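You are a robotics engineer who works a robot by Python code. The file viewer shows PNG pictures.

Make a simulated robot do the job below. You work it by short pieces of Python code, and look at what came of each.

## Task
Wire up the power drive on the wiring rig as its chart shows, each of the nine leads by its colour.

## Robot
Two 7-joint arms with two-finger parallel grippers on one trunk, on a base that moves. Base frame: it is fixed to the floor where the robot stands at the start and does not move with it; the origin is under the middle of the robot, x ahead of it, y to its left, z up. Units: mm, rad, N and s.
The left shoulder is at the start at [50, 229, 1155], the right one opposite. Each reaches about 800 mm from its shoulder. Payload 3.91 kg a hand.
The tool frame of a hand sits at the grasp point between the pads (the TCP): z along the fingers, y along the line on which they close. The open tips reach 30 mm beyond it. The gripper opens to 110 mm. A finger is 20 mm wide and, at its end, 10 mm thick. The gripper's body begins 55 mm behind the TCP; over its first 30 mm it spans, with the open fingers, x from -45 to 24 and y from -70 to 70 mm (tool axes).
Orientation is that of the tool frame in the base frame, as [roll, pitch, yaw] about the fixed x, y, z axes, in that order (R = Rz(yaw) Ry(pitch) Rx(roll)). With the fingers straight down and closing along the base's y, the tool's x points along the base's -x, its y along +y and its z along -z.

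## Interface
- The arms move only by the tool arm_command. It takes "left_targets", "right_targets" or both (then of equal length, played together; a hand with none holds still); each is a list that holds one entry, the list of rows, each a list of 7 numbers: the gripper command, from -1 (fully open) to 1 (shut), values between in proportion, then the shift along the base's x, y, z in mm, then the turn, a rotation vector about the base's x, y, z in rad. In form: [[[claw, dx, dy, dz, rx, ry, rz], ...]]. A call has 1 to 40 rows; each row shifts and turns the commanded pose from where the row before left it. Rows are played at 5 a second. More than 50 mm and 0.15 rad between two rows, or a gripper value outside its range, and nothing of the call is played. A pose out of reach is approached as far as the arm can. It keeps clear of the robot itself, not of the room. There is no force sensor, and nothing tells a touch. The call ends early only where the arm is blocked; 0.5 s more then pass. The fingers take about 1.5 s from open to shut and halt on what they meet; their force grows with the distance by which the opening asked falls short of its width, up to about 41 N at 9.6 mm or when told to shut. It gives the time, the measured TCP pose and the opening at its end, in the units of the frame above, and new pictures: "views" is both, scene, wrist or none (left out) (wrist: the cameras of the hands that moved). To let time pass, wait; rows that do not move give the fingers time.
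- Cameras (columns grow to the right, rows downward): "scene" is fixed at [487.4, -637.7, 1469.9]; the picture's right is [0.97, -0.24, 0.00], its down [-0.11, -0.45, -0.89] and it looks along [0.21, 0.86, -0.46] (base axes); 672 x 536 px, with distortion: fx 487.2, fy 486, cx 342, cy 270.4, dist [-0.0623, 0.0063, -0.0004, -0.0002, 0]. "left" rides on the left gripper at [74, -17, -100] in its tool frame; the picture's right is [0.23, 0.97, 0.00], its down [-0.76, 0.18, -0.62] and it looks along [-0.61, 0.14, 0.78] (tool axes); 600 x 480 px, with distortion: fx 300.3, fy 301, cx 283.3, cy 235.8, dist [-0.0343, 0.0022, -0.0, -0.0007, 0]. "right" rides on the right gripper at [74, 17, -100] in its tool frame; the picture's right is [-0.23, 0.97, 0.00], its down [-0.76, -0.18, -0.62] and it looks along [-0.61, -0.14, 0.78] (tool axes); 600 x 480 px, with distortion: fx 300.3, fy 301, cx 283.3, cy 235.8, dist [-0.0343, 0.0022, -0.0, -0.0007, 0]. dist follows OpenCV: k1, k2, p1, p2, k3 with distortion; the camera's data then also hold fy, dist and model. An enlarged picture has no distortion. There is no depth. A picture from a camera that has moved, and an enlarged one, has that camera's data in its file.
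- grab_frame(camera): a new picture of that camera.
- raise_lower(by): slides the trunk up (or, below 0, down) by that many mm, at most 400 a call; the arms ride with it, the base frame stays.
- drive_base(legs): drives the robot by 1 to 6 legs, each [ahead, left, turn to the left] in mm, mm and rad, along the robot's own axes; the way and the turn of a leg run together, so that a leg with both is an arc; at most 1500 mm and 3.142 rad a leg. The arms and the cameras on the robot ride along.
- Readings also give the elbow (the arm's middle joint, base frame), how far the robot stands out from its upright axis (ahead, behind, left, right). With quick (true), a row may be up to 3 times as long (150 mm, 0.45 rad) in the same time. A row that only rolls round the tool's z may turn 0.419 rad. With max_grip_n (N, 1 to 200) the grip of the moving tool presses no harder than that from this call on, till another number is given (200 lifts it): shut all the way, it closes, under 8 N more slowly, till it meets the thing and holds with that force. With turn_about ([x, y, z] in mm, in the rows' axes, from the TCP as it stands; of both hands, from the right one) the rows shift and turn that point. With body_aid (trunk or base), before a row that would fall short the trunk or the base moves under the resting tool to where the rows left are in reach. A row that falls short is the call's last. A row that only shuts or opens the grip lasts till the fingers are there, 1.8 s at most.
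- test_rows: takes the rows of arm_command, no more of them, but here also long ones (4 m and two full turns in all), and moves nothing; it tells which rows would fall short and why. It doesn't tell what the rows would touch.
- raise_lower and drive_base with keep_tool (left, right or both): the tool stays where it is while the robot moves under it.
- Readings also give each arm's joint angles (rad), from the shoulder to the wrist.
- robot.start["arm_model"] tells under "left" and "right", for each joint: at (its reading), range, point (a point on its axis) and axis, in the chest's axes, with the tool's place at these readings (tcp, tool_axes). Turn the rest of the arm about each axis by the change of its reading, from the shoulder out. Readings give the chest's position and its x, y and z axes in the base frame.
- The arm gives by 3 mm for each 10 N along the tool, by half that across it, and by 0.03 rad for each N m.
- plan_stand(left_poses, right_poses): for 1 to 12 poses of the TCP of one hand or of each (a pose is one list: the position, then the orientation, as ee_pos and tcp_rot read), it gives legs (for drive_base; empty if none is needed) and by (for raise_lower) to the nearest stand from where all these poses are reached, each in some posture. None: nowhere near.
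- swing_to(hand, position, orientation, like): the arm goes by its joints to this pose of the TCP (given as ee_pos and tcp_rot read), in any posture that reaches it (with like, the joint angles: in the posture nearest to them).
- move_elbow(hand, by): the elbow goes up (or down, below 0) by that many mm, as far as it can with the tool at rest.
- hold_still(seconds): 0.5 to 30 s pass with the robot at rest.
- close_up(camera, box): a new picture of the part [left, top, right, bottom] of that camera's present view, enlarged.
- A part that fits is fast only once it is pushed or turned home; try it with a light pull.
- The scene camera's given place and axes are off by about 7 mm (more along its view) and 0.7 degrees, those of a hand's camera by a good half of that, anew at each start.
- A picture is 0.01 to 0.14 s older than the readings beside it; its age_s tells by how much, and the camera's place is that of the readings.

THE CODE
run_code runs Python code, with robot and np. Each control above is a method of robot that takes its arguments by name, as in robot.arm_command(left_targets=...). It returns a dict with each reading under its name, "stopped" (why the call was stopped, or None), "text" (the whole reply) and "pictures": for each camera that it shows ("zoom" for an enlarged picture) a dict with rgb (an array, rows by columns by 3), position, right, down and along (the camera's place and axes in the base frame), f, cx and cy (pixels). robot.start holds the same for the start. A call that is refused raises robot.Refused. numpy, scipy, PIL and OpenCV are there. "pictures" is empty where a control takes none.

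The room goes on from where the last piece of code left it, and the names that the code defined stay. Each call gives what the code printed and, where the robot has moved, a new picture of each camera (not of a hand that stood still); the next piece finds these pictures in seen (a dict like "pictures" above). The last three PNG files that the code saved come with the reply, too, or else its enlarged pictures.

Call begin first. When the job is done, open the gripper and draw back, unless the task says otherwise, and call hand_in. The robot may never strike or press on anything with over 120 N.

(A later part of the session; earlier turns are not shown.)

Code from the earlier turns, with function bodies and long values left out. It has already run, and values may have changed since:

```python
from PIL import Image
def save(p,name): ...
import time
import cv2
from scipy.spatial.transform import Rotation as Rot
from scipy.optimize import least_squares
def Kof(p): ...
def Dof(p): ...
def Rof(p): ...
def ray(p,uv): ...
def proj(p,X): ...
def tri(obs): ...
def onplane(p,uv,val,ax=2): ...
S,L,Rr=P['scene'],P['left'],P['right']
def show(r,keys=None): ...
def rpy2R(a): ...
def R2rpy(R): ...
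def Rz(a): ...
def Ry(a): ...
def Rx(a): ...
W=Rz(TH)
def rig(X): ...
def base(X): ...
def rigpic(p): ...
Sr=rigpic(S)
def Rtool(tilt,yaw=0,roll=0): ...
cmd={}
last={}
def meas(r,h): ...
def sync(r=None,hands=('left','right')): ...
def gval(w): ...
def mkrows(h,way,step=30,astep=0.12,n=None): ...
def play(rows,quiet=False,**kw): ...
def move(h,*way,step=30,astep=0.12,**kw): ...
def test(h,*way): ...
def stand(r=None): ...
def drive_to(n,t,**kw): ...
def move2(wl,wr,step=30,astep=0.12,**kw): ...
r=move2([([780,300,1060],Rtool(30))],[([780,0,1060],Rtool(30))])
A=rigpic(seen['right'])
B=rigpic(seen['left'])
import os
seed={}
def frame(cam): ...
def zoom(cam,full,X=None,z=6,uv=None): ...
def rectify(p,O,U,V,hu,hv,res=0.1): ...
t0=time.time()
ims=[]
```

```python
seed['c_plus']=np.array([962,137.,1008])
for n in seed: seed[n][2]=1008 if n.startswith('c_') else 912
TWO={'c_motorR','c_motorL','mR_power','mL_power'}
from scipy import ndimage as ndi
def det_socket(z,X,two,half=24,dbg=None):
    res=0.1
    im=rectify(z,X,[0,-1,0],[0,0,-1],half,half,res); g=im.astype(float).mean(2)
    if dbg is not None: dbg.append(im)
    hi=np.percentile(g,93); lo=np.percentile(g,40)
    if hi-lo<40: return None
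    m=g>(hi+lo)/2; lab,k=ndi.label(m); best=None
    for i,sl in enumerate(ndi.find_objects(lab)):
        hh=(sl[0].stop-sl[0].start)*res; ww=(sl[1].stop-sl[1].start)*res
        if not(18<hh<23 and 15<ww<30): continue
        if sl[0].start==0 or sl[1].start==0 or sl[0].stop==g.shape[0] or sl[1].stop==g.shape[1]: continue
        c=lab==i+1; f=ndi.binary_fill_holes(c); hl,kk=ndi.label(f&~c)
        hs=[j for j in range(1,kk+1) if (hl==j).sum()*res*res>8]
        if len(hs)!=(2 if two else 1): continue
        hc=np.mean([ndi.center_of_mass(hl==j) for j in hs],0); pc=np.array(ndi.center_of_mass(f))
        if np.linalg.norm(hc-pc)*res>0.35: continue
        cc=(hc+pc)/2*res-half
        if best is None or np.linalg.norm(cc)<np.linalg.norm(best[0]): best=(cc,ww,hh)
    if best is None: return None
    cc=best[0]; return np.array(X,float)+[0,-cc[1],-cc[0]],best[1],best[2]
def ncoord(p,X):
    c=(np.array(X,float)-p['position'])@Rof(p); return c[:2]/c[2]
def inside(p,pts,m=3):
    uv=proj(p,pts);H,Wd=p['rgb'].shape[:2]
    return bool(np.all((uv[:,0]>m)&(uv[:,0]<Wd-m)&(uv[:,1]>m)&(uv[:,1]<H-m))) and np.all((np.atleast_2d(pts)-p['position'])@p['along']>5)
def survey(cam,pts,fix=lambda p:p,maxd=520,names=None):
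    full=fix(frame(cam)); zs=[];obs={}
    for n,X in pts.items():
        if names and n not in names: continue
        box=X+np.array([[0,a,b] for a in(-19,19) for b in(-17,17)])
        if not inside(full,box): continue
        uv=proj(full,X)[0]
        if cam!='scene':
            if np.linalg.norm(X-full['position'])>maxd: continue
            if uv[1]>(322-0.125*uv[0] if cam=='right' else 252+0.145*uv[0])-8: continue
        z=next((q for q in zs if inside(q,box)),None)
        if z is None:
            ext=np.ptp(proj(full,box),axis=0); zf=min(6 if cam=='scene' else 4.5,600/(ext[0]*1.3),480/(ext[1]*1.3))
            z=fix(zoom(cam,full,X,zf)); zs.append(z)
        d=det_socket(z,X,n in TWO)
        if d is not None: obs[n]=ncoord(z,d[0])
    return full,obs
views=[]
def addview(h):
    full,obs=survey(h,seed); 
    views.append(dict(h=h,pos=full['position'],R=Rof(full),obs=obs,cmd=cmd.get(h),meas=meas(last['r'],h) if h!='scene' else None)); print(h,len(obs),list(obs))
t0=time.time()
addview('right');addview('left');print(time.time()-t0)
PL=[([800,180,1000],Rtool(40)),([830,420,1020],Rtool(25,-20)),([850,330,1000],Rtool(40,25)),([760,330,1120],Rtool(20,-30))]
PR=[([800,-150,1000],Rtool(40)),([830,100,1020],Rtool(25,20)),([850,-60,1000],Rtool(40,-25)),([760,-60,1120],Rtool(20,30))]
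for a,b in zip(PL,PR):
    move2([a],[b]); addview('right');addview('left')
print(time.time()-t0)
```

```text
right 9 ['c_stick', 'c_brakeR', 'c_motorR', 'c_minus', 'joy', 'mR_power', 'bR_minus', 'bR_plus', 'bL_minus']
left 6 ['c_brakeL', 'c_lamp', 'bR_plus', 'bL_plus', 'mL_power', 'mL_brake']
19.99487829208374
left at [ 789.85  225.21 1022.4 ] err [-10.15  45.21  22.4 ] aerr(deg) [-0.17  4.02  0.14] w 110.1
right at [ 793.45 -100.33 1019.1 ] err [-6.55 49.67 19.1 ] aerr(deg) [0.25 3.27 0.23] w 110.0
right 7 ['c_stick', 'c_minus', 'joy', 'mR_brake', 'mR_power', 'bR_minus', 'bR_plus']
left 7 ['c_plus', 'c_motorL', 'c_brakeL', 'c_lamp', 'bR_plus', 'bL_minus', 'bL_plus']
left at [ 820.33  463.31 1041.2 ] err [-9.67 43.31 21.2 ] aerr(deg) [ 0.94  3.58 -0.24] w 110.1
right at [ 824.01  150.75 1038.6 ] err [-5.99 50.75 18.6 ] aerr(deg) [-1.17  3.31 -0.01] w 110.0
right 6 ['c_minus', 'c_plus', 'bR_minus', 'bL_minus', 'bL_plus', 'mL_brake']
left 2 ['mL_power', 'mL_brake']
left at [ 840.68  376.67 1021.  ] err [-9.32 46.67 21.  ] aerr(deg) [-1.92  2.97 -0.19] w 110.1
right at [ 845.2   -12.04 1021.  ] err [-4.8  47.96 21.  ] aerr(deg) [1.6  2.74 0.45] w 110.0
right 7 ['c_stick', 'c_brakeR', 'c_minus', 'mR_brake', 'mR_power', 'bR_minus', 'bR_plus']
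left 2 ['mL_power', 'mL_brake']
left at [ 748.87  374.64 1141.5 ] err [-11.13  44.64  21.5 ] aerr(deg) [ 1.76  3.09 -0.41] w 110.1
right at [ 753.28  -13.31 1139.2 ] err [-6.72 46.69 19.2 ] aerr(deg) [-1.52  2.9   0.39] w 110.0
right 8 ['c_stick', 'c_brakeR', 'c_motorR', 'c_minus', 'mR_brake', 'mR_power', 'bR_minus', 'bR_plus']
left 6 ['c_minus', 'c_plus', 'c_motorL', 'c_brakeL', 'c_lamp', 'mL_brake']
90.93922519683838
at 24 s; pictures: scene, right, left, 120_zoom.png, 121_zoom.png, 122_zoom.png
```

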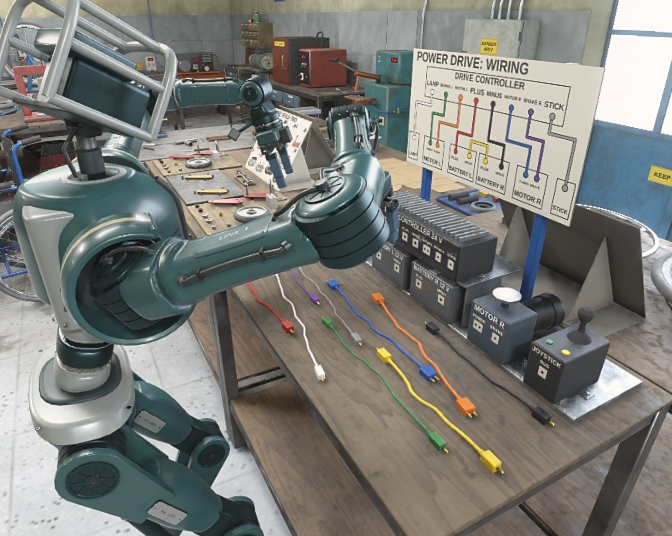

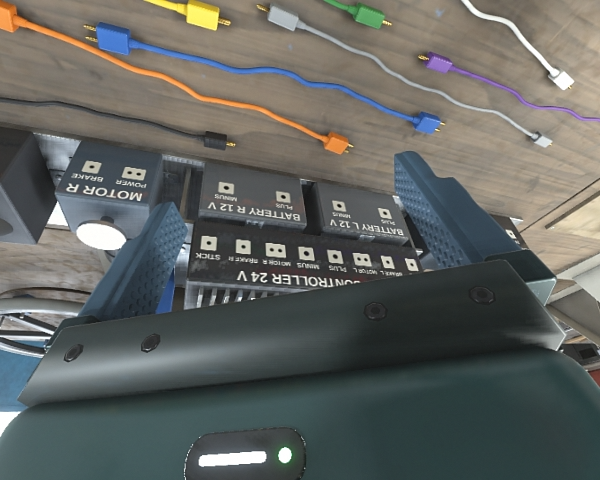

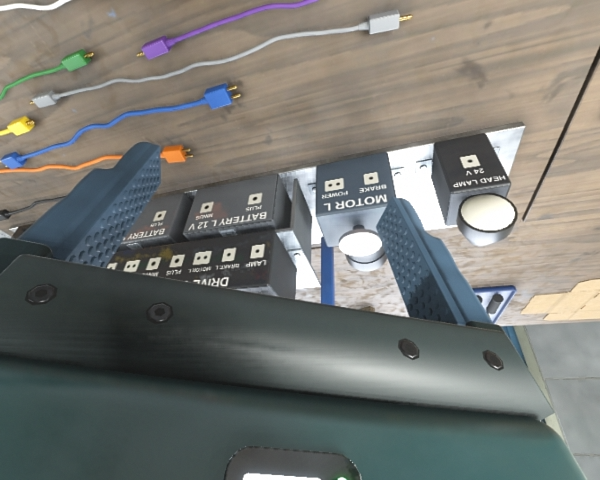

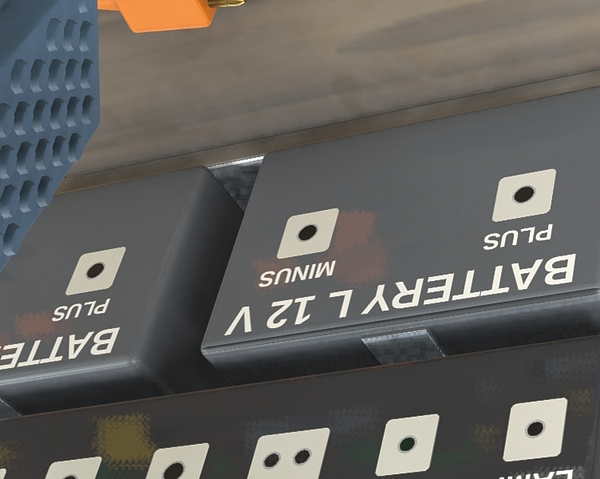

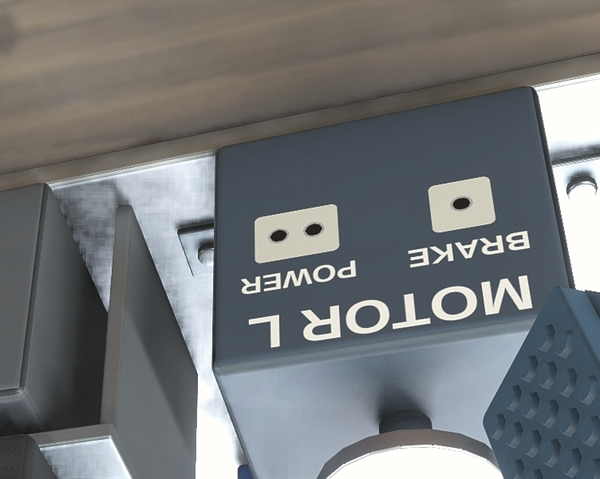

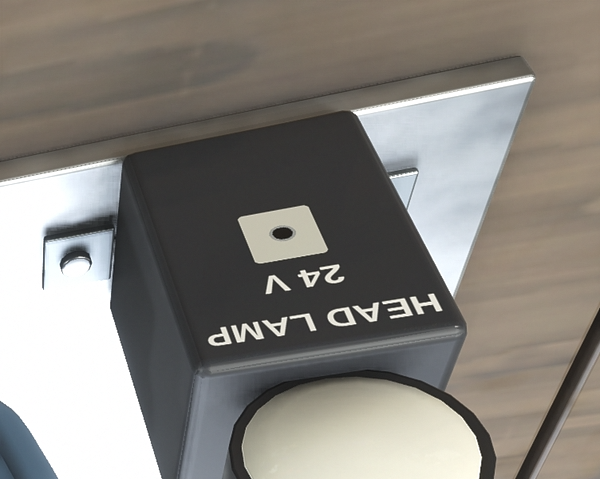

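```python
class Halt(Exception): pass
def head(r): return r['text'].split('time_s')[0][:600]
def play(rows,quiet=False,check=True,tol=5,**kw):
    n=max(len(v) for v in rows.values())
    for h in rows: rows[h]=rows[h]+[[rows[h][-1][0],0,0,0,0,0,0]]*(n-len(rows[h]))
    for i in range(0,n,40):
        args={h+'_targets':[v[i:i+40]] for h,v in rows.items()}
        if check:
            t=robot.test_rows(**args)['text']
            if 'every row is in reach' not in t or 'short' in t: print('TEST:',t); raise Halt('not played')
        r=robot.arm_command(**args,**kw)
        last['r']=r
        if r['stopped']:
            print('STOPPED',r['stopped']); sync(r,list(rows)); raise Halt('stopped')
        if head(r).strip(): print('NOTE',head(r))
        for h,v in rows.items():
            p,R=cmd[h]
            for row in v[i:i+40]:
                p=p+rig(row[1:4]); R=Rot.from_rotvec(rig(row[4:7])).as_matrix()@R
            cmd[h]=(p,R)
    bad=False
    for h in rows:
        p,R=meas(r,h); e=p-cmd[h][0]; a=Rot.from_matrix(R@cmd[h][1].T).as_rotvec()
        if not quiet or np.linalg.norm(e)>4: print(h,'at',p,'err',e,'aerr',np.degrees(a),'w',r[h+'_width'])
        if np.linalg.norm(e)>tol or np.linalg.norm(a)>0.04: bad=True
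    if bad: print(r['text']); sync(r,list(rows)); raise Halt('off')
    return r
sync(); show(last['r'])
full=frame('left');dbg=[]
for n in('lamp','bL_plus','mL_power','bL_minus'):
    z=zoom('left',full,seed[n],4.5); print(n,det_socket(z,seed[n],n in TWO,dbg=dbg))
Image.fromarray(np.hstack(dbg)).save('a.png')
test('left',([780,300,1060],Rtool(30)),([800,180,1000],Rtool(40)))
```

```text
{'stopped': None, 'time_s': 24.4, 'left_ee_pos': [633.9, 547.2, 1141.8], 'left_tcp_rot': [-3.141, 0.287, 2.861], 'left_width': 110.1, 'left_joint angles': [-0.665, 2.178, 0.981, 1.857, 2.011, -1.351, 0.243], 'left_elbow': [315.6, 696.7, 1296.5], 'right_ee_pos': [733.5, 172.3, 1138.9], 'right_tcp_rot': [3.139, 0.292, -2.364], 'right_width': 110.0, 'right_joint angles': [2.103, 0.721, -1.693, 1.827, 1.859, -1.447, 0.576], 'right_elbow': [612.7, -149.8, 1275.7], 'trunk travel left (down, up)': [-374.0, 129.0], 'robot x, y, heading': [257.9, 192.5, 0.241], 'stands out': [506.0, 295.0, 546.0, 482.0], 'chest position': [257.7, 192.4, 1153.5], 'chest axes': [[0.9708, 0.2397, 0.0], [-0.2397, 0.9708, 0.0], [0.0, 0.0, 1.0]]}
lamp None
bL_plus None
mL_power None
bL_minus None
left hand would fall short: row 4 (row 4: joint 1, 2 at its end (1 is at the shoulder); short by 53.0 mm and 0.07 rad; another posture of the arm reaches the last pose; with body_aid the robot looks for a place from which the rows are in reach)
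at 24 s; pictures: scene, a.png
```

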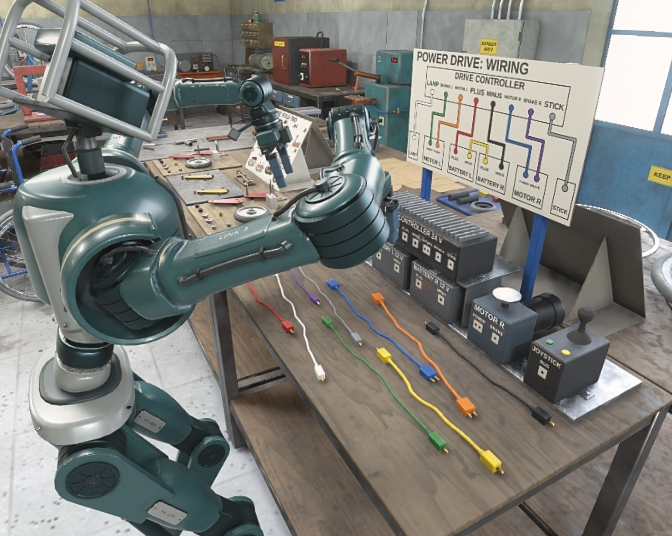

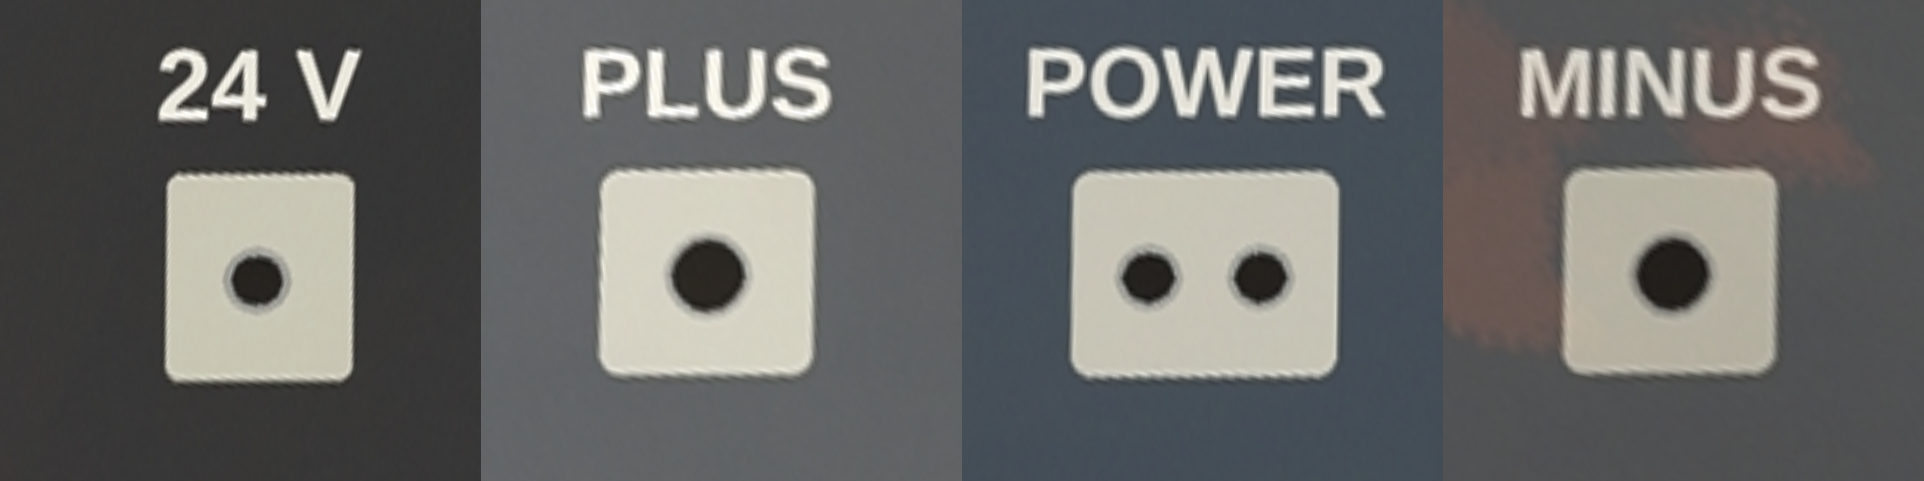

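```python
AM=robot.start['arm_model']
def fk(h,q,pts=False):
    m=AM[h];R=np.eye(3);t=np.zeros(3);P=[];Ax=[]
    for i in range(7):
        a=np.array(m['axis'][i]);a=a/np.linalg.norm(a);c=np.array(m['point'][i])
        P.append(R@c+t);Ax.append(R@a)
        Ri=Rot.from_rotvec(a*(q[i]-m['at'][i])).as_matrix()
        t=R@(c-Ri@c)+t;R=R@Ri
    p=R@np.array(m['tcp'])+t;Rt=R@np.array(m['tool_axes']).T
    return (p,Rt,np.array(P),np.array(Ax)) if pts else (p,Rt)
def chest(r=None):
    r=r or last['r']; return rig(r['chest position']),W.T@np.array(r['chest axes']).T
def ik(h,p,R,q0,ch=None,w=0.3):
    c,Rc=ch or chest(); p=Rc.T@(np.array(p,float)-c);R=Rc.T@R
    rg=np.array(AM[h]['range']); mid=rg.mean(1);half=(rg[:,1]-rg[:,0])/2
    def f(q):
        a,b=fk(h,q); return np.r_[a-p,200*Rot.from_matrix(b@R.T).as_rotvec(),w*((q-mid)/half)**3*3]
    s=least_squares(f,np.clip(q0,rg[:,0]+.01,rg[:,1]-.01),bounds=(rg[:,0],rg[:,1]))
    return s.x,np.linalg.norm(s.fun[:6]),np.min(np.minimum(s.x-rg[:,0],rg[:,1]-s.x))
for h in('left','right'):
    q=last['r'][h+'_joint angles'];c,Rc=chest();p,R=fk(h,q);print(h,c+Rc@p,cmd[h][0])
    p,R,Pp,Ax=fk(h,np.zeros(7),True);print(p,R,Pp,Ax,sep='\n')
rng=np.random.default_rng(0)
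for h,t in(('left',230),('right',10)):
  sols=[]
  for k in range(25):
    rg=np.array(AM[h]['range']);q,e,m=ik(h,[900,t,930],Rtool(30),rng.uniform(rg[:,0],rg[:,1]))
    if e<1 and not any(np.abs(q-s).max()<0.2 for s in sols): sols.append(q);print(h,q,round(m,2),'elbow',fk(h,q,True)[2][3])
```

```text
left [ 750.36  374.85 1141.8 ] [ 748.82  374.86 1141.8 ]
[  50.04  229.01 -799.93]
[[-1.  0.  0.]
 [ 0.  1.  0.]
 [-0.  0. -1.]]
[[  50.    164.6     0.  ]
 [  50.    229.      0.  ]
 [  49.98  229.03  -93.03]
 [  70.02  229.01 -310.  ]
 [  50.    229.01 -405.91]
 [  50.03  229.   -609.93]
 [  50.04  229.   -664.93]]
[[ 0. -1.  0.]
 [ 1.  0. -0.]
 [ 0. -0.  1.]
 [-0. -1. -0.]
 [-0. -0.  1.]
 [-0. -1. -0.]
 [-0. -0.  1.]]
right [ 754.52  -12.2  1139.82] [ 753.35  -13.02 1138.9 ]
[  50.06 -228.92 -799.97]
[[-1.  0.  0.]
 [ 0.  1.  0.]
 [-0.  0. -1.]]
[[  50.   -164.6     0.  ]
 [  50.   -229.      0.  ]
 [  49.99 -228.97  -93.  ]
 [  70.02 -228.94 -310.01]
 [  50.04 -228.99 -405.95]
 [  50.01 -228.95 -609.97]
 [  50.03 -228.94 -664.97]]
[[ 0. -1.  0.]
 [-1.  0. -0.]
 [ 0.  0. -1.]
 [-0. -1. -0.]
 [ 0.  0. -1.]
 [-0. -1. -0.]
 [ 0.  0. -1.]]
left [ 1.39  0.47 -1.49  1.49  0.95 -1.29  1.09] 0.72 elbow [330.57 352.73 -49.66]
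left [ 1.58  0.46 -1.77  1.49 -2.04  1.13 -1.96] 0.79 elbow [336.11 350.    -1.17]
right [ 1.39  0.47 -1.49  1.48  0.95 -1.28  1.07] 0.73 elbow [ 330.61 -352.37  -50.46]
right [ 1.58  0.46 -1.77  1.48 -2.03  1.13 -1.98] 0.8 elbow [ 336.22 -349.77   -1.6 ]
at 24 s; pictures: none, as the robot has not moved
```

```python
move('left',([690,420,1220],Rtool(20,-10)))
q,e,m=ik('left',[690,400,1200],Rtool(25),[2.0,0.7,-1.7,1.9,1.4,-1.4,1.1]);print(q,e,m)
def swing(h,p,R,q):
    r=robot.swing_to(hand=h,position=base(p).tolist(),orientation=R2rpy(W@R).tolist(),like=[float(x) for x in q]); print(head(r),r['stopped'],r[h+'_joint angles']); sync(r,[h]); return r
swing('left',[690,400,1200],Rtool(25),q);print(cmd['left'])
```

```text
left at [ 691.11  419.49 1219.9 ] err [ 1.11 -0.51 -0.1 ] aerr [-0.04 -0.05  0.22] w 110.1
[ 2.24  1.16 -1.54  2.08  1.77 -1.74  0.94] 0.0028455980722428033 0.268324921247201
 None [2.154, 1.159, -1.438, 2.075, 1.756, -1.772, 0.942]
(array([ 691.64,  401.2 , 1200.  ]), array([[-0.91,  0.  ,  0.43],
       [ 0.  ,  1.  , -0.01],
       [-0.43, -0.  , -0.91]]))
at 31 s; pictures: scene, left
```

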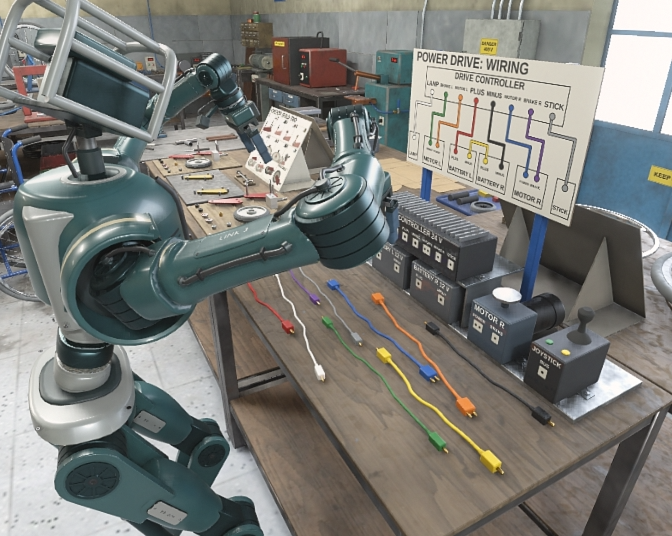

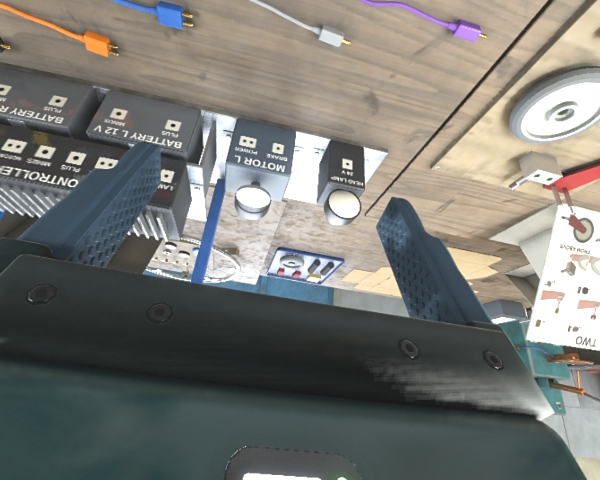

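```python
def det_socket(z,X,two,half=24,dbg=None):
    res=0.1
    im=rectify(z,X,[0,-1,0],[0,0,-1],half,half,res); g=im.astype(float).mean(2)
    if dbg is not None: dbg.append(im)
    hi=np.percentile(g,93); lo=np.percentile(g,40)
    if hi-lo<40: return None
    m=g>(hi+lo)/2; lab,k=ndi.label(m); best=None
    for i,sl in enumerate(ndi.find_objects(lab)):
        hh=(sl[0].stop-sl[0].start)*res; ww=(sl[1].stop-sl[1].start)*res
        if not(18<hh<23 and 15<ww<30): continue
        if sl[0].start==0 or sl[1].start==0 or sl[0].stop==g.shape[0] or sl[1].stop==g.shape[1]: continue
        c=lab==i+1; f=ndi.binary_fill_holes(c); hl,kk=ndi.label(f&~c)
        hs=[j for j in range(1,kk+1) if (hl==j).sum()*res*res>8]
        if len(hs)!=(2 if two else 1): continue
        hc=np.mean([ndi.center_of_mass(hl==j) for j in hs],0); pc=np.array(ndi.center_of_mass(f))
        if np.linalg.norm(hc-pc)*res>1.0: continue
        cc=hc*res-half
        if best is None or np.linalg.norm(cc)<np.linalg.norm(best[0]): best=(cc,ww,hh)
    if best is None: return None
    cc=best[0]; return np.array(X,float)+[0,-cc[1],-cc[0]],best[1],best[2]
views=[]
addview('right');addview('left')
PL=[([800,230,1000],Rtool(40)),([830,440,1020],Rtool(25,-25)),([850,360,990],Rtool(45,30)),([780,330,1060],Rtool(20,-35)),([860,470,970],Rtool(35,0,20)),([830,330,1000],Rtool(35,0,-25)),([840,250,1000],Rtool(50,-15))]
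PR=[([800,-150,1000],Rtool(40)),([830,100,1020],Rtool(25,25)),([850,-60,990],Rtool(45,-30)),([780,-90,1060],Rtool(20,35)),([860,-230,970],Rtool(35,0,-20)),([830,-100,1000],Rtool(35,0,25)),([840,-90,1000],Rtool(50,15))]
for a,b in zip(PL,PR):
    move2([a],[b]); addview('right');addview('left')
Image.fromarray(np.zeros((8,8,3),np.uint8)).save('a.png')
```

```text
right 13 ['c_stick', 'c_brakeR', 'c_motorR', 'c_minus', 'c_plus', 'c_motorL', 'c_brakeL', 'mR_brake', 'mR_power', 'bR_minus', 'bR_plus', 'bL_minus', 'bL_plus']
left 4 ['c_plus', 'c_lamp', 'mL_power', 'mL_brake']
left at [797.33 228.68 998.9 ] err [-2.67 -1.32 -1.1 ] aerr [ 0.16  0.29 -0.06] w 110.1
right at [ 801.36 -146.9   998.2 ] err [ 1.36  3.1  -1.8 ] aerr [-0.03 -0.11 -0.22] w 110.0
right 5 ['c_motorR', 'mR_brake', 'mR_power', 'bR_minus', 'bR_plus']
left 9 ['c_plus', 'c_motorL', 'c_brakeL', 'c_lamp', 'bR_plus', 'bL_minus', 'bL_plus', 'mL_brake', 'lamp']
left at [ 828.31  439.84 1021.3 ] err [-1.69 -0.16  1.3 ] aerr [0.11 0.03 0.25] w 110.1
right at [ 831.75  103.09 1019.3 ] err [ 1.75  3.09 -0.7 ] aerr [-0.3   0.32 -0.16] w 110.0
right 6 ['c_stick', 'bR_minus', 'bR_plus', 'bL_minus', 'bL_plus', 'mL_brake']
left 4 ['bR_plus', 'mL_power', 'mL_brake', 'lamp']
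left at [847.83 359.28 990.3 ] err [-2.17 -0.72  0.3 ] aerr [-0.26  0.07  0.56] w 110.1
right at [850.84 -58.65 990.9 ] err [0.84 1.35 0.9 ] aerr [ 0.   -0.04 -0.38] w 110.0
right 4 ['joy', 'mR_brake', 'mR_power', 'bR_minus']
left 3 ['mL_power', 'mL_brake', 'lamp']
left at [ 778.3   329.54 1060.9 ] err [-1.7  -0.46  0.9 ] aerr [0.48 0.16 0.07] w 110.1
right at [ 780.17  -88.   1061.1 ] err [0.17 2.   1.1 ] aerr [ 0.04  0.1  -0.1 ] w 110.0
right 4 ['mR_brake', 'bR_minus', 'bR_plus', 'bL_minus']
left 4 ['bR_plus', 'bL_minus', 'bL_plus', 'mL_brake']
left at [858.67 470.52 968.4 ] err [-1.33  0.52 -1.6 ] aerr [0.25 0.13 0.17] w 110.1
right at [ 860.63 -230.2   970.3 ] err [ 0.63 -0.2   0.3 ] aerr [ 0.11 -0.14 -0.38] w 110.0
right 2 ['joy', 'mR_brake']
left 2 ['mL_brake', 'lamp']
left at [ 830.3   329.16 1001.2 ] err [ 0.3  -0.84  1.2 ] aerr [0.23 0.23 0.11] w 110.1
right at [828.79 -98.86 999.6 ] err [-1.21  1.14 -0.4 ] aerr [-0.08  0.24 -0.08] w 110.0
right 8 ['c_stick', 'c_minus', 'c_plus', 'mR_brake', 'mR_power', 'bR_minus', 'bR_plus', 'bL_minus']
left 6 ['c_plus', 'c_lamp', 'bR_plus', 'bL_minus', 'bL_plus', 'mL_power']
left at [ 838.89  249.82 1001.  ] err [-1.11 -0.18  1.  ] aerr [0.25 0.27 0.27] w 110.1
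right at [ 840.92  -88.01 1000.4 ] err [0.92 1.99 0.4 ] aerr [ 0.01  0.04 -0.1 ] w 110.0
right 9 ['c_stick', 'c_brakeR', 'c_plus', 'c_motorL', 'mR_brake', 'mR_power', 'bR_minus', 'bR_plus', 'bL_minus']
left 11 ['c_brakeR', 'c_plus', 'c_motorL', 'c_brakeL', 'c_lamp', 'bR_minus', 'bR_plus', 'bL_minus', 'bL_plus', 'mL_power', 'mL_brake']
at 46 s; pictures: scene, right, left, a.png
```

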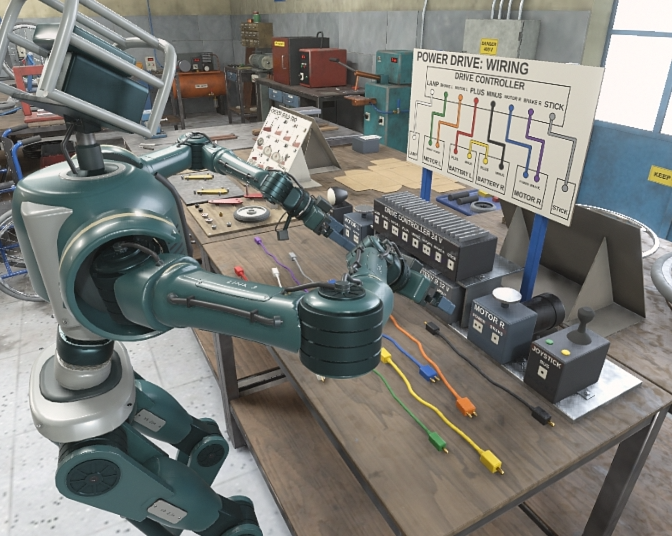

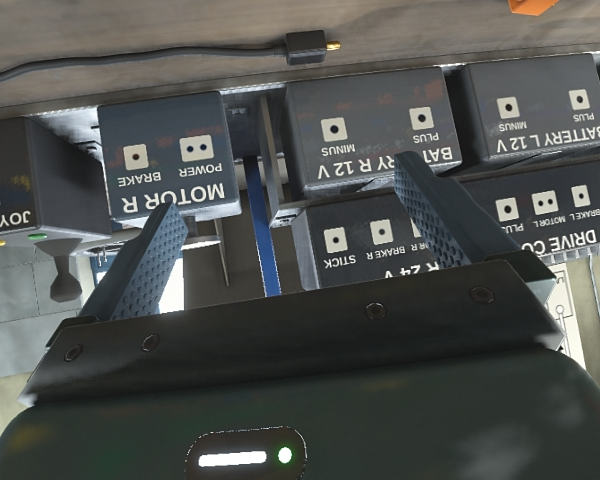

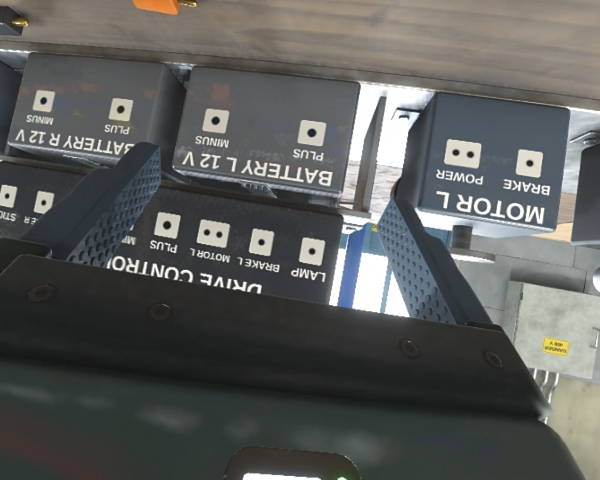

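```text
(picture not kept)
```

```python
addview('scene')
names=list(seed)
def BA(views,X0):
    cams=['left','right','scene'];nv=len(views)
    def unpack(x): return x[:54].reshape(18,3),dict(zip(cams,x[54:72].reshape(3,6))),x[72:].reshape(nv,6)
    def f(x):
        X,M,E=unpack(x);res=[]
        for v,e in zip(views,E):
            m=M[v['h']];R=v['R']@Rot.from_rotvec((m[3:]+e[3:])*1e-3).as_matrix();o=v['pos']+v['R']@(m[:3]+e[:3])
            for n,u in v['obs'].items():
                c=(X[names.index(n)]-o)@R; res+=list((c[:2]/c[2]-u)/(0.0003 if v['h']=='scene' else 0.0005))
        res+=list((E/[.8,.8,.8,1.5,1.5,1.5]).ravel())
        for c in cams: res+=list(M[c]/([8,8,12,14,14,14] if c=='scene' else [4,4,4,7,7,7]))
        res+=list((X-X0).ravel()/30)
        return np.array(res)
    s=least_squares(f,np.r_[X0.ravel(),np.zeros(18+6*nv)],loss='soft_l1')
    no=sum(len(v['obs']) for v in views)*2
    print('rms',np.sqrt(np.mean(s.fun[:no]**2)),np.abs(s.fun[:no]).max())
    cov=np.linalg.inv(s.jac.T@s.jac);print('sd mounts',np.sqrt(np.diag(cov))[54:72])
    return unpack(s.x)
X,M,E=BA(views,np.array([seed[n] for n in names]))
for n,x in zip(names,X): print(n,x,sum(n in v['obs'] for v in views))
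print(M);print(E.std(0))
Image.fromarray(np.zeros((8,8,3),np.uint8)).save('a.png')
```

```text
scene 5 ['c_stick', 'c_brakeR', 'joy', 'mR_brake', 'mR_power']
rms 0.1275973447565618 0.38684978634645484
sd mounts [0.98 1.28 0.84 1.98 1.8  1.88 0.93 1.1  0.87 1.89 1.66 1.88 7.21 6.11 3.5  5.43 6.78 4.63]
c_stick [ 964.48  -29.76 1007.52] 5
c_brakeR [ 964.13   12.38 1007.41] 4
c_motorR [ 963.46   54.41 1007.35] 2
c_minus [ 963.02   96.45 1007.31] 2
c_plus [ 962.43  138.52 1007.27] 7
c_motorL [ 961.83  180.57 1007.19] 4
c_brakeL [ 961.32  222.58 1007.16] 3
c_lamp [ 960.98  264.59 1007.1 ] 4
joy [ 967.94 -303.17  911.9 ] 3
mR_brake [ 966.57 -182.99  911.66] 8
mR_power [ 966.06 -132.98  911.49] 6
bR_minus [964.54 -12.83 911.36] 8
bR_plus [963.51  71.27 911.23] 11
bL_minus [962.24 163.39 911.14] 9
bL_plus [961.29 247.45 911.02] 6
mL_power [959.95 367.58 910.8 ] 5
mL_brake [959.38 417.63 910.78] 8
lamp [958.15 537.81 910.54] 4
{'left': array([  4.85,  -0.64,   3.36,  -3.61,  -6.78, -10.65]), 'right': array([ 0.34, -1.4 , -3.18,  4.92,  0.76, -0.66]), 'scene': array([  3.84,  -3.36,   4.3 ,  -3.1 ,   5.83, -10.04])}
[0.47 0.44 0.32 0.46 0.83 0.79]
at 46 s; pictures: a.png
```

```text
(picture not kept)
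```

```python
LAY=dict(c_stick=(-147,96),c_brakeR=(-105,96),c_motorR=(-63,96),c_minus=(-21,96),c_plus=(21,96),c_motorL=(63,96),c_brakeL=(105,96),c_lamp=(147,96),joy=(-420,0),mR_brake=(-300,0),mR_power=(-250,0),bR_minus=(-130,0),bR_plus=(-46,0),bL_minus=(46,0),bL_plus=(130,0),mL_power=(250,0),mL_brake=(300,0),lamp=(420,0))
def BA2(views):
    cams=['left','right','scene'];nv=len(views)
    def unpack(x): return x[:4],dict(zip(cams,x[4:22].reshape(3,6))),x[22:].reshape(nv,6)
    def f(x):
        g,M,E=unpack(x);res=[];Rg=Rz(g[3]*1e-3)
        for v,e in zip(views,E):
            m=M[v['h']];R=v['R']@Rot.from_rotvec((m[3:]+e[3:])*1e-3).as_matrix();o=v['pos']+v['R']@(m[:3]+e[:3])
            for n,u in v['obs'].items():
                c=(Rg@(g[:3]+[0,*LAY[n]])-o)@R; res+=list((c[:2]/c[2]-u)/0.0002)
        res+=list((E/[.6,.6,.6,1.,1.,1.]).ravel())
        for c in cams: res+=list(M[c]/([8,8,12,14,14,14] if c=='scene' else [4,4,4,7,7,7]))
        return np.array(res)
    s=least_squares(f,np.r_[962,110,911,11,np.zeros(18+6*nv)],loss='soft_l1')
    no=sum(len(v['obs']) for v in views)*2
    print('rms',np.sqrt(np.mean(s.fun[:no]**2)),np.abs(s.fun[:no]).max())
    cov=np.linalg.inv(s.jac.T@s.jac);print('sd',np.sqrt(np.diag(cov))[:22])
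    return unpack(s.x)
g,M,E=BA2(views);print(g,M,E.std(0))
# true camera poses in tool frame
MOUNT={}
for h in('left','right'):
    ts=[];Rs=[];ts2=[]
    for v,e in zip(views,E):
        if v['h']!=h: continue
        m=M[h];R=v['R']@Rot.from_rotvec((m[3:]+e[3:])*1e-3).as_matrix();o=v['pos']+v['R']@(m[:3]+e[:3])
        p,Rt=v['meas'];ts.append(Rt.T@(o-p));Rs.append(Rt.T@R); p,Rt=v['cmd'];ts2.append(Rt.T@(o-p))
    MOUNT[h]=(np.mean(ts,0),Rot.from_matrix(Rs).mean().as_matrix());print(h,np.mean(ts,0),np.std(ts,0),np.std(ts2,0))
dTH=g[3]*1e-3; TH=0.248+dTH; W=Rz(TH); N0,T0,Z0=g[:3]
SOCK={n:np.array([N0,T0+a,Z0+b]) for n,(a,b) in LAY.items()}
for h in cmd: cmd[h]=(Rz(-dTH)@cmd[h][0],Rz(-dTH)@cmd[h][1])
def corr(cam,p):
    q=dict(p);m=M[cam];R=Rof(p);q['position']=p['position']+R@m[:3];R=R@Rot.from_rotvec(m[3:]*1e-3).as_matrix()
    q['right'],q['down'],q['along']=R.T;return q
print(TH,stand())
```

```text
rms 0.28963865875578093 0.9201948949091876
sd [0.64 1.02 0.84 1.15 0.6  0.88 0.66 0.78 1.2  0.62 0.61 0.8  0.75 0.68 1.15 0.57 5.88 4.92 1.39 4.4  5.37 2.87]
[963.83 105.77 911.4   11.95] {'left': array([ 4.32, -0.17,  3.11, -3.07, -6.16, -9.49]), 'right': array([ 0.37, -1.02, -3.14,  7.08,  0.98,  0.82]), 'scene': array([ 5.62, -3.96,  4.87, -3.19,  4.1 , -7.33])} [0.56 0.48 0.37 0.59 1.22 1.  ]
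left [ 72.43 -13.11 -97.61] [0.62 0.74 0.29] [1.02 0.5  0.9 ]
right [  75.56   18.37 -102.26] [0.69 0.51 0.62] [1.11 1.01 0.73]
0.25994987389630814 (np.float64(298.7139796767561), np.float64(119.74396997625612), np.float64(-0.018949873896308145))
at 46 s; pictures: none, as the robot has not moved
```

```python
def frame(cam): return corr(cam,rigpic(robot.grab_frame(camera=cam)['pictures'][cam]))
def zoom(cam,full,X=None,z=6,uv=None):
    H,Wd=full['rgb'].shape[:2]
    if uv is None: uv=proj(full,X)[0]
    w,h=Wd/z,H/z
    x0=float(np.clip(uv[0]-w/2,0,Wd-w));y0=float(np.clip(uv[1]-h/2,0,H-h))
    q=dict(robot.close_up(camera=cam,box=[int(round(x0)),int(round(y0)),int(round(x0+w)),int(round(y0+h))])['pictures']['zoom'])
    for k in('position','right','down','along'): q[k]=full[k]
    return q
Sc=corr('scene',rigpic(S))
PIX=dict(red=[(239,271),(288,327)],white=[(276,272),(320,372)],purple=[(258,240),(314,298)],grey=[(293,256),(356,338)],blue=[(333,285),(427,372)],green=[(327,322),(437,440)],yellow=[(384,355),(490,461)],orange=[(378,297),(465,405)],black=[(432,327),(540,415)])
ends={}
for n,uv in PIX.items():
    ends[n]=[onplane(Sc,u,864) for u in uv];print(n,ends[n],np.linalg.norm(ends[n][0]-ends[n][1]).round())
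move2([([830,300,1000],Rtool(30)),([800,300,960],Rtool(-10))],[([830,-90,1000],Rtool(30)),([800,-100,960],Rtool(-10))])
```

```text
red [array([632.65, 409.94, 864.  ]), array([644.11, 101.1 , 864.  ])] 309.0
white [array([718.72, 358.14, 864.  ]), array([637.78, -70.44, 864.  ])] 436.0
purple [array([749.  , 581.82, 864.  ]), array([749.46, 187.47, 864.  ])] 394.0
grey [array([798.72, 427.84, 864.  ]), array([755.84,  -5.34, 864.  ])] 435.0
blue [array([820.66, 223.49, 864.  ]), array([ 820.37, -168.51,  864.  ])] 392.0
green [array([729.31,  78.66, 864.  ]), array([ 728.63, -315.73,  864.  ])] 394.0
yellow [array([776.24, -83.52, 864.  ]), array([ 774.23, -390.52,  864.  ])] 307.0
orange [array([890.01, 118.58, 864.  ]), array([ 823.88, -274.76,  864.  ])] 399.0
black [array([925.72, -48.76, 864.  ]), array([ 922.57, -358.35,  864.  ])] 310.0
left at [799.51 299.36 961.9 ] err [-0.49 -0.64  1.9 ] aerr [0.26 0.37 0.22] w 110.1
right at [800.31 -98.72 960.3 ] err [0.31 1.28 0.3 ] aerr [-0.03 -0.09 -0.3 ] w 110.0
at 49 s; pictures: scene, right, left
```

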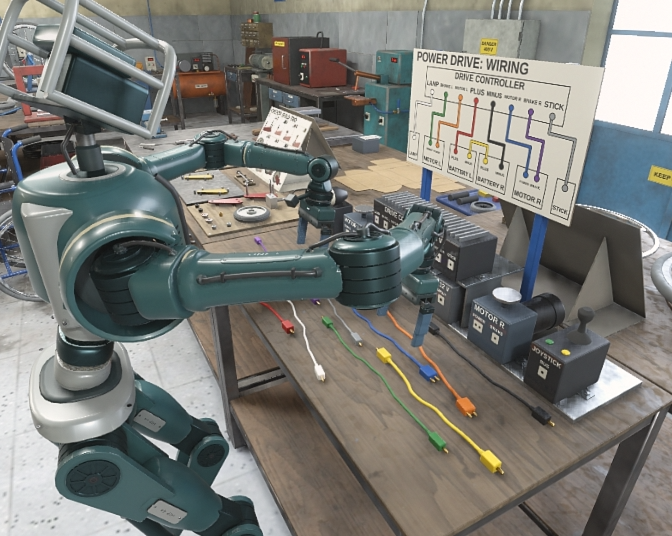

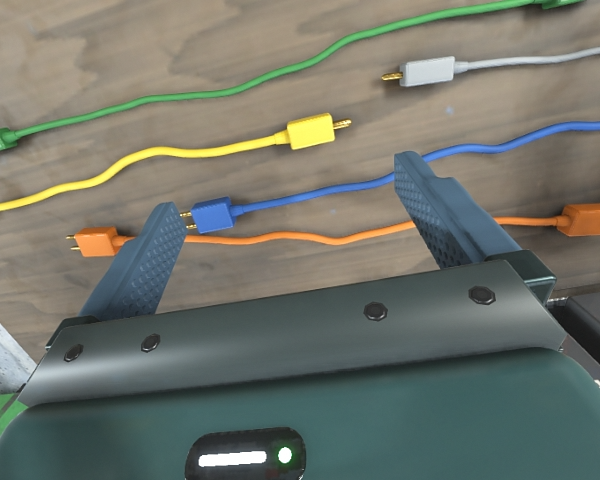

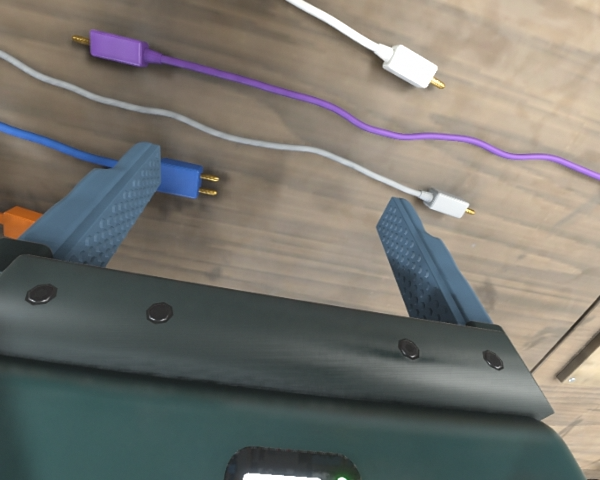

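```python
PV={}
f=frame('right')
tg=dict(yellow=onplane(f,(315,131),864),blue=onplane(f,(208,216),864),grey=onplane(f,(424,72),864));print(tg)
for n,x in tg.items(): PV[n]=[zoom('right',f,x,6)]
move('right',([840,-105,920],Rtool(42,0)))
f=frame('right')
move('right',([780,-105,930],Rtool(30,0)),([745,-105,905],Rtool(40,0))) if False else None
print([proj(f,x) for x in tg.values()])
Image.fromarray(np.hstack([PV[n][0]['rgb'] for n in tg])).save('a.png')
```

```text
{'yellow': array([778.14, -74.72, 864.  ]), 'blue': array([ 821.72, -166.86,  864.  ]), 'grey': array([758.35,  -3.12, 864.  ])}
right at [ 840.08 -102.88  921.1 ] err [0.08 2.12 1.1 ] aerr [-0.02  0.23 -0.5 ] w 110.0
[array([[311.3 , -47.88]]), array([[112.27, 125.54]]), array([[ 715.3 , -284.25]])]
at 51 s; pictures: scene, right, a.png
```

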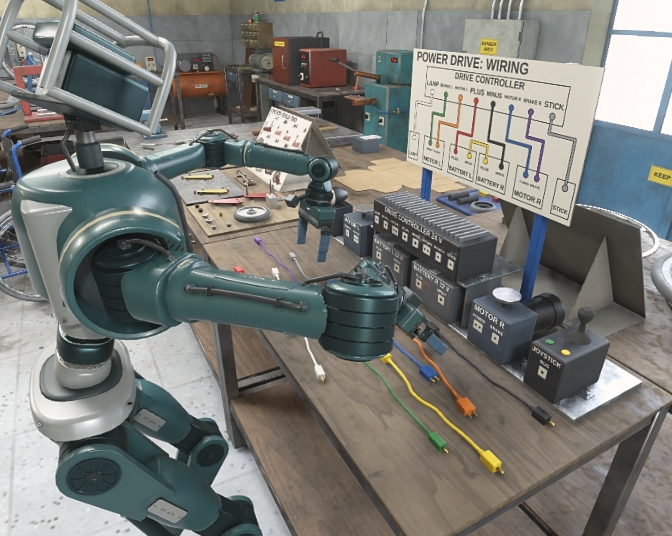

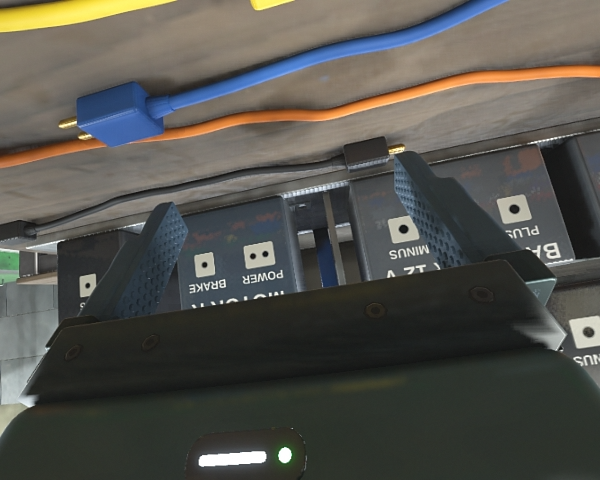

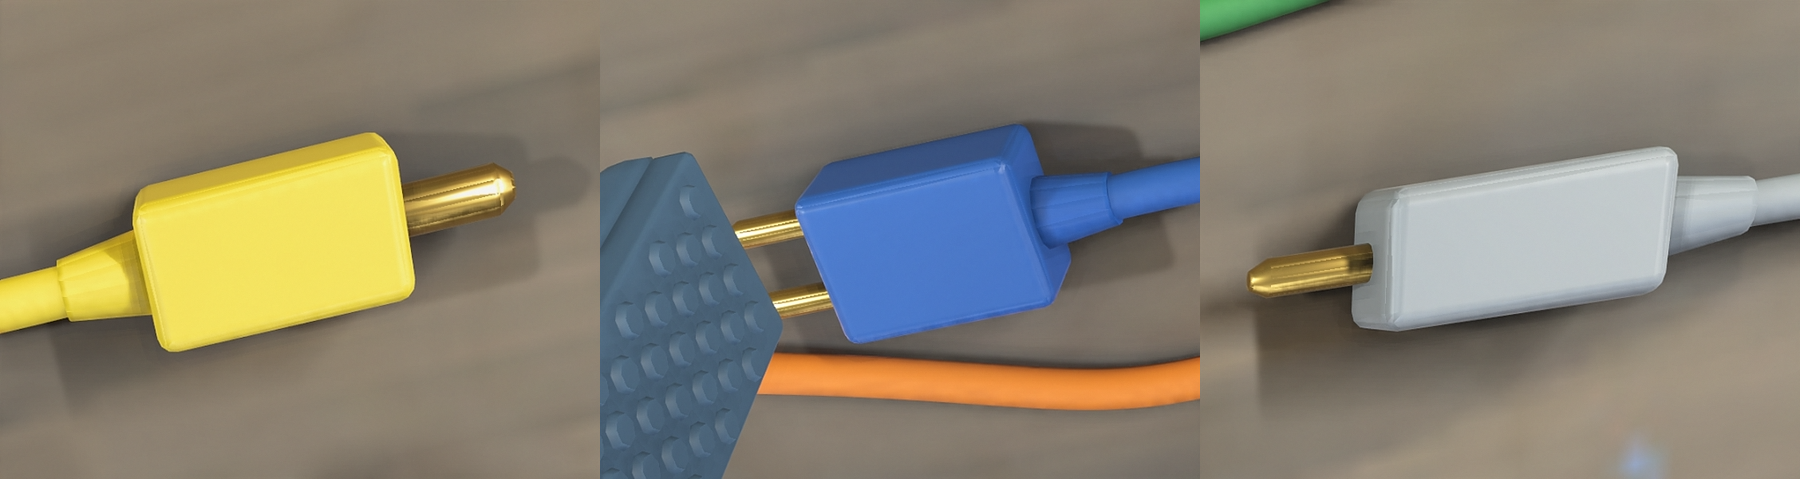

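```python
PV['blue'].append(zoom('right',f,tg['blue'],4))
move('right',([775,-60,930],Rtool(36,0)))
f=frame('right')
for n in('yellow','grey','blue'): PV[n].append(zoom('right',f,tg[n],4))
move('right',([775,-15,930],Rtool(36,0)))
f=frame('right')
for n in('yellow','grey'): PV[n].append(zoom('right',f,tg[n],4))
from scipy.spatial import ConvexHull
DIM={'thin':dict(L=26,W=12,H=14,Lp=12,rp=2.0,pins=[0]),'thick':dict(L=26,W=16,H=14,Lp=12,rp=3.0,pins=[0]),'two':dict(L=26,W=21,H=14,Lp=12,rp=2.0,pins=[-5.5,5.5])}
KIND=dict(white='thin',green='thin',purple='thin',grey='thin',red='thick',black='thick',yellow='thick',orange='two',blue='two')
RC=1.5
SG=np.array([[a,b,c] for a in(-1,1) for b in(-1,1) for c in(-1,1)],float)
def pz(p,X):
    c=(X-p['position'])@Rof(p); return c[:,:2]/c[:,2:]*p['f']+[p['cx'],p['cy']],c[:,2]
def segdist(P,a,b):
    d=b-a;t=np.clip(((P-a)@d)/(d@d),0,1);return np.linalg.norm(P-a-t[:,None]*d,axis=1)
def samples(p,c,R,D,ns=9,pins=True,occ=None):
    "silhouette samples: coefficient rows (for L,W,H,Lp, const), radius, outward normal in picture, kind"
    half=np.array([D['L'],D['W'],D['H']])/2-RC
    uv,dep=pz(p,c+(SG*half)@R.T);hull=ConvexHull(uv);idx=hull.vertices;cen=uv.mean(0);s=p['f']/dep.mean()
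    out=[]
    caps=[(np.array([D['L']/2,y,0]),np.array([D['L']/2+D['Lp'],y,0]),D['rp']+1.2) for y in D['pins']]+[(np.array([-D['L']/2,0,0]),np.array([-D['L']/2-25,0,0]),6)]
    caps=[(pz(p,c+np.array([a,b])@R.T)[0],r*s) for a,b,r in caps]
    camL=R.T@(p['position']-c)
    for i,j in zip(idx,np.roll(idx,-1)):
        d=uv[j]-uv[i];ln=np.linalg.norm(d)
        if ln<2*s: continue
        nrm=np.array([d[1],-d[0]])/ln
        if nrm@(uv[i]-cen)<0:nrm=-nrm
        for t in np.linspace(.08,.92,int(np.clip(ln/s/1.6,3,14))):
            sg=SG[i]*(1-t)+SG[j]*t; q=pz(p,(c+R@(sg*half))[None])[0]+nrm*RC*s
            if any(segdist(q,*ab)[0]<r for ab,r in caps): continue
            out.append(('b',sg,nrm))
    if pins:
      for y in D['pins']:
        a,b=pz(p,c+np.array([[D['L']/2,y,0],[D['L']/2+D['Lp'],y,0]])@R.T)[0];d=(b-a)/np.linalg.norm(b-a);nn=np.array([d[1],-d[0]])
        for t,nrm in [(t,k*nn) for t in(.1,.25,.4,.55,.7,.85) for k in(-1,1)]+[(1,d)]*3:
            q=pz(p,(c+R@np.array([D['L']/2+(D['Lp']-D['rp'])*t,y,0]))[None])[0][0]+nrm*D['rp']*s
            if (hull.equations[:,:2]@q+hull.equations[:,2]).max()<(RC+.8)*s: continue
            out.append(('p',np.array([t,y,0]),nrm))
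    isb=np.array([o[0]=='b' for o in out]);co=np.array([o[1] for o in out]);nr=np.array([o[2] for o in out])
    if occ is not None:
        k=~occ(p,spts(p,c,R,D,(isb,co,nr)),c+locpts(D,isb,co)@R.T); isb,co,nr=isb[k],co[k],nr[k]
    return isb,co,nr
def locpts(D,isb,co):
    half=np.array([D['L'],D['W'],D['H']])/2-RC
    return np.where(isb[:,None],co*half,np.c_[D['L']/2+(D['Lp']-D['rp'])*co[:,0],co[:,1],co[:,2]])
def spts(p,c,R,D,sm):
    isb,co,nr=sm;X=c+locpts(D,isb,co)@R.T;uv,dep=pz(p,X)
    x=(uv-[p['cx'],p['cy']])/p['f'];k=np.sqrt(1+(x*nr).sum(1)**2)
    return uv+nr*(np.where(isb,RC,D['rp'])*p['f']/dep*k)[:,None]
def feat(p,col):
    key='feat'+col
    if key not in p:
        a=cv2.GaussianBlur(p['rgb'].astype(np.float32),(0,0),1.0)+12;s=a.sum(2,keepdims=True)
        wi={'black':0.25,'white':0.2,'grey':0.12}.get(col,0.03)
        p[key]=np.concatenate([a/s,wi*np.log(s)],2).astype(np.float32)
    return p[key]
def profile(F,uv,nr,rng_):
    ds=np.arange(-rng_-2,rng_+2.01,.5);g=uv[:,None,:]+ds[None,:,None]*nr[:,None,:]
    tn=np.c_[nr[:,1],-nr[:,0]][:,None,:]
    v=sum(cv2.remap(F,(g+k*tn)[...,0].astype(np.float32),(g+k*tn)[...,1].astype(np.float32),cv2.INTER_LINEAR,borderMode=cv2.BORDER_REPLICATE) for k in(-2,0,2))/3
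    return ds[4:-4],np.linalg.norm(v[:,8:]-v[:,:-8],axis=2)
def fit(pics,col,pose,x0,Dfun=None,ranges=(3,2,1.2,.7,.5),prior=None,occ=None,pins=True):
    "pose(x)->c,R"
    x=np.array(x0,float);Df=Dfun or (lambda x:DIM[KIND[col]])
    for rg in ranges:
        c,R=pose(x);D=Df(x);dat=[]
        for p in pics:
            sm=samples(p,c,R,D,occ=occ,pins=pins);uv=spts(p,c,R,D,sm);s=p['f']/((c-p['position'])@p['along'])
            ds,G=profile(feat(p,col),uv,sm[2],max(3,int(rg*s)));k=np.argmax(G*np.exp(-.5*(ds/(rg*s*.8))**2),1)
            gm=G[np.arange(len(k)),k];H,Wd=p['rgb'].shape[:2]
            w=np.clip(gm/0.04,0,1)*((uv[:,0]>4)&(uv[:,0]<Wd-4)&(uv[:,1]>4)&(uv[:,1]<H-4))
            dat.append((p,sm,uv+ds[k][:,None]*sm[2],w,s))
        def f(x):
            c,R=pose(x);D=Df(x)
            return np.concatenate([((spts(p,c,R,D,sm)-e)*sm[2]).sum(1)/s*w for p,sm,e,w,s in dat]+([prior(x)] if prior else []))
        s_=least_squares(f,x,loss='cauchy',f_scale=max(.12,rg*.2));x=s_.x
    n=sum(len(d[3]) for d in dat);res=np.abs(s_.fun[:n]);w=np.concatenate([d[3] for d in dat])
    return x,dict(med=round(float(np.median(res[w>.5])),3),inl=int(((res<.25)&(w>.5)).sum()),n=n,dat=dat)
def overlay(p,c,R,D,dat=None,occ=None):
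    im=p['rgb'].copy();sm=samples(p,c,R,D,occ=occ)
    for u in spts(p,c,R,D,sm): cv2.circle(im,(int(round(u[0]*8)),int(round(u[1]*8))),14,(255,0,255),-1,cv2.LINE_AA,3)
    return im
def flat(x): return np.array(x[:3]),Rz(np.radians(x[3]))
outs=[]
for n,yaw in(('yellow',90),('blue',-90),('grey',-82)):
    x=[*tg[n],yaw]
    x,inf=fit(PV[n],n,flat,x,ranges=(5,4,3,2))
    D0=DIM[KIND[n]]
    Df=lambda x:dict(D0,L=x[4],W=x[5],H=x[6],Lp=x[7],rp=x[8])
    # per-view offsets absorb camera noise
    x,inf=fit(PV[n],n,flat,[*x,D0['L'],D0['W'],D0['H'],D0['Lp'],D0['rp']],Df,ranges=(2,1.5,1.2,1))
    print(n,x,inf['med'],inf['inl'],inf['n'])
    outs.append(np.hstack([overlay(p,*flat(x),Df(x)) for p in PV[n]]))
Image.fromarray(np.vstack(outs)).save('a.png')
```

```text
right at [774.06 -58.94 931.  ] err [-0.94  1.06  1.  ] aerr [ 0.17 -0.21 -0.53] w 110.0
right at [774.83 -13.61 931.4 ] err [-0.17  1.39  1.4 ] aerr [ 0.03 -0.15 -0.57] w 110.0
yellow [778.28 -77.25 859.48  89.92  29.32  16.79  16.34  12.86   2.84] 0.051 146 162
blue [ 824.01 -166.27  858.61  -90.25   25.03   21.61   14.14   12.67    1.88] 0.072 99 171
grey [758.93   0.39 857.94 -95.44  29.65  13.82  13.09  12.68   1.89] 0.111 131 153
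at 53 s; pictures: scene, right, a.png
```

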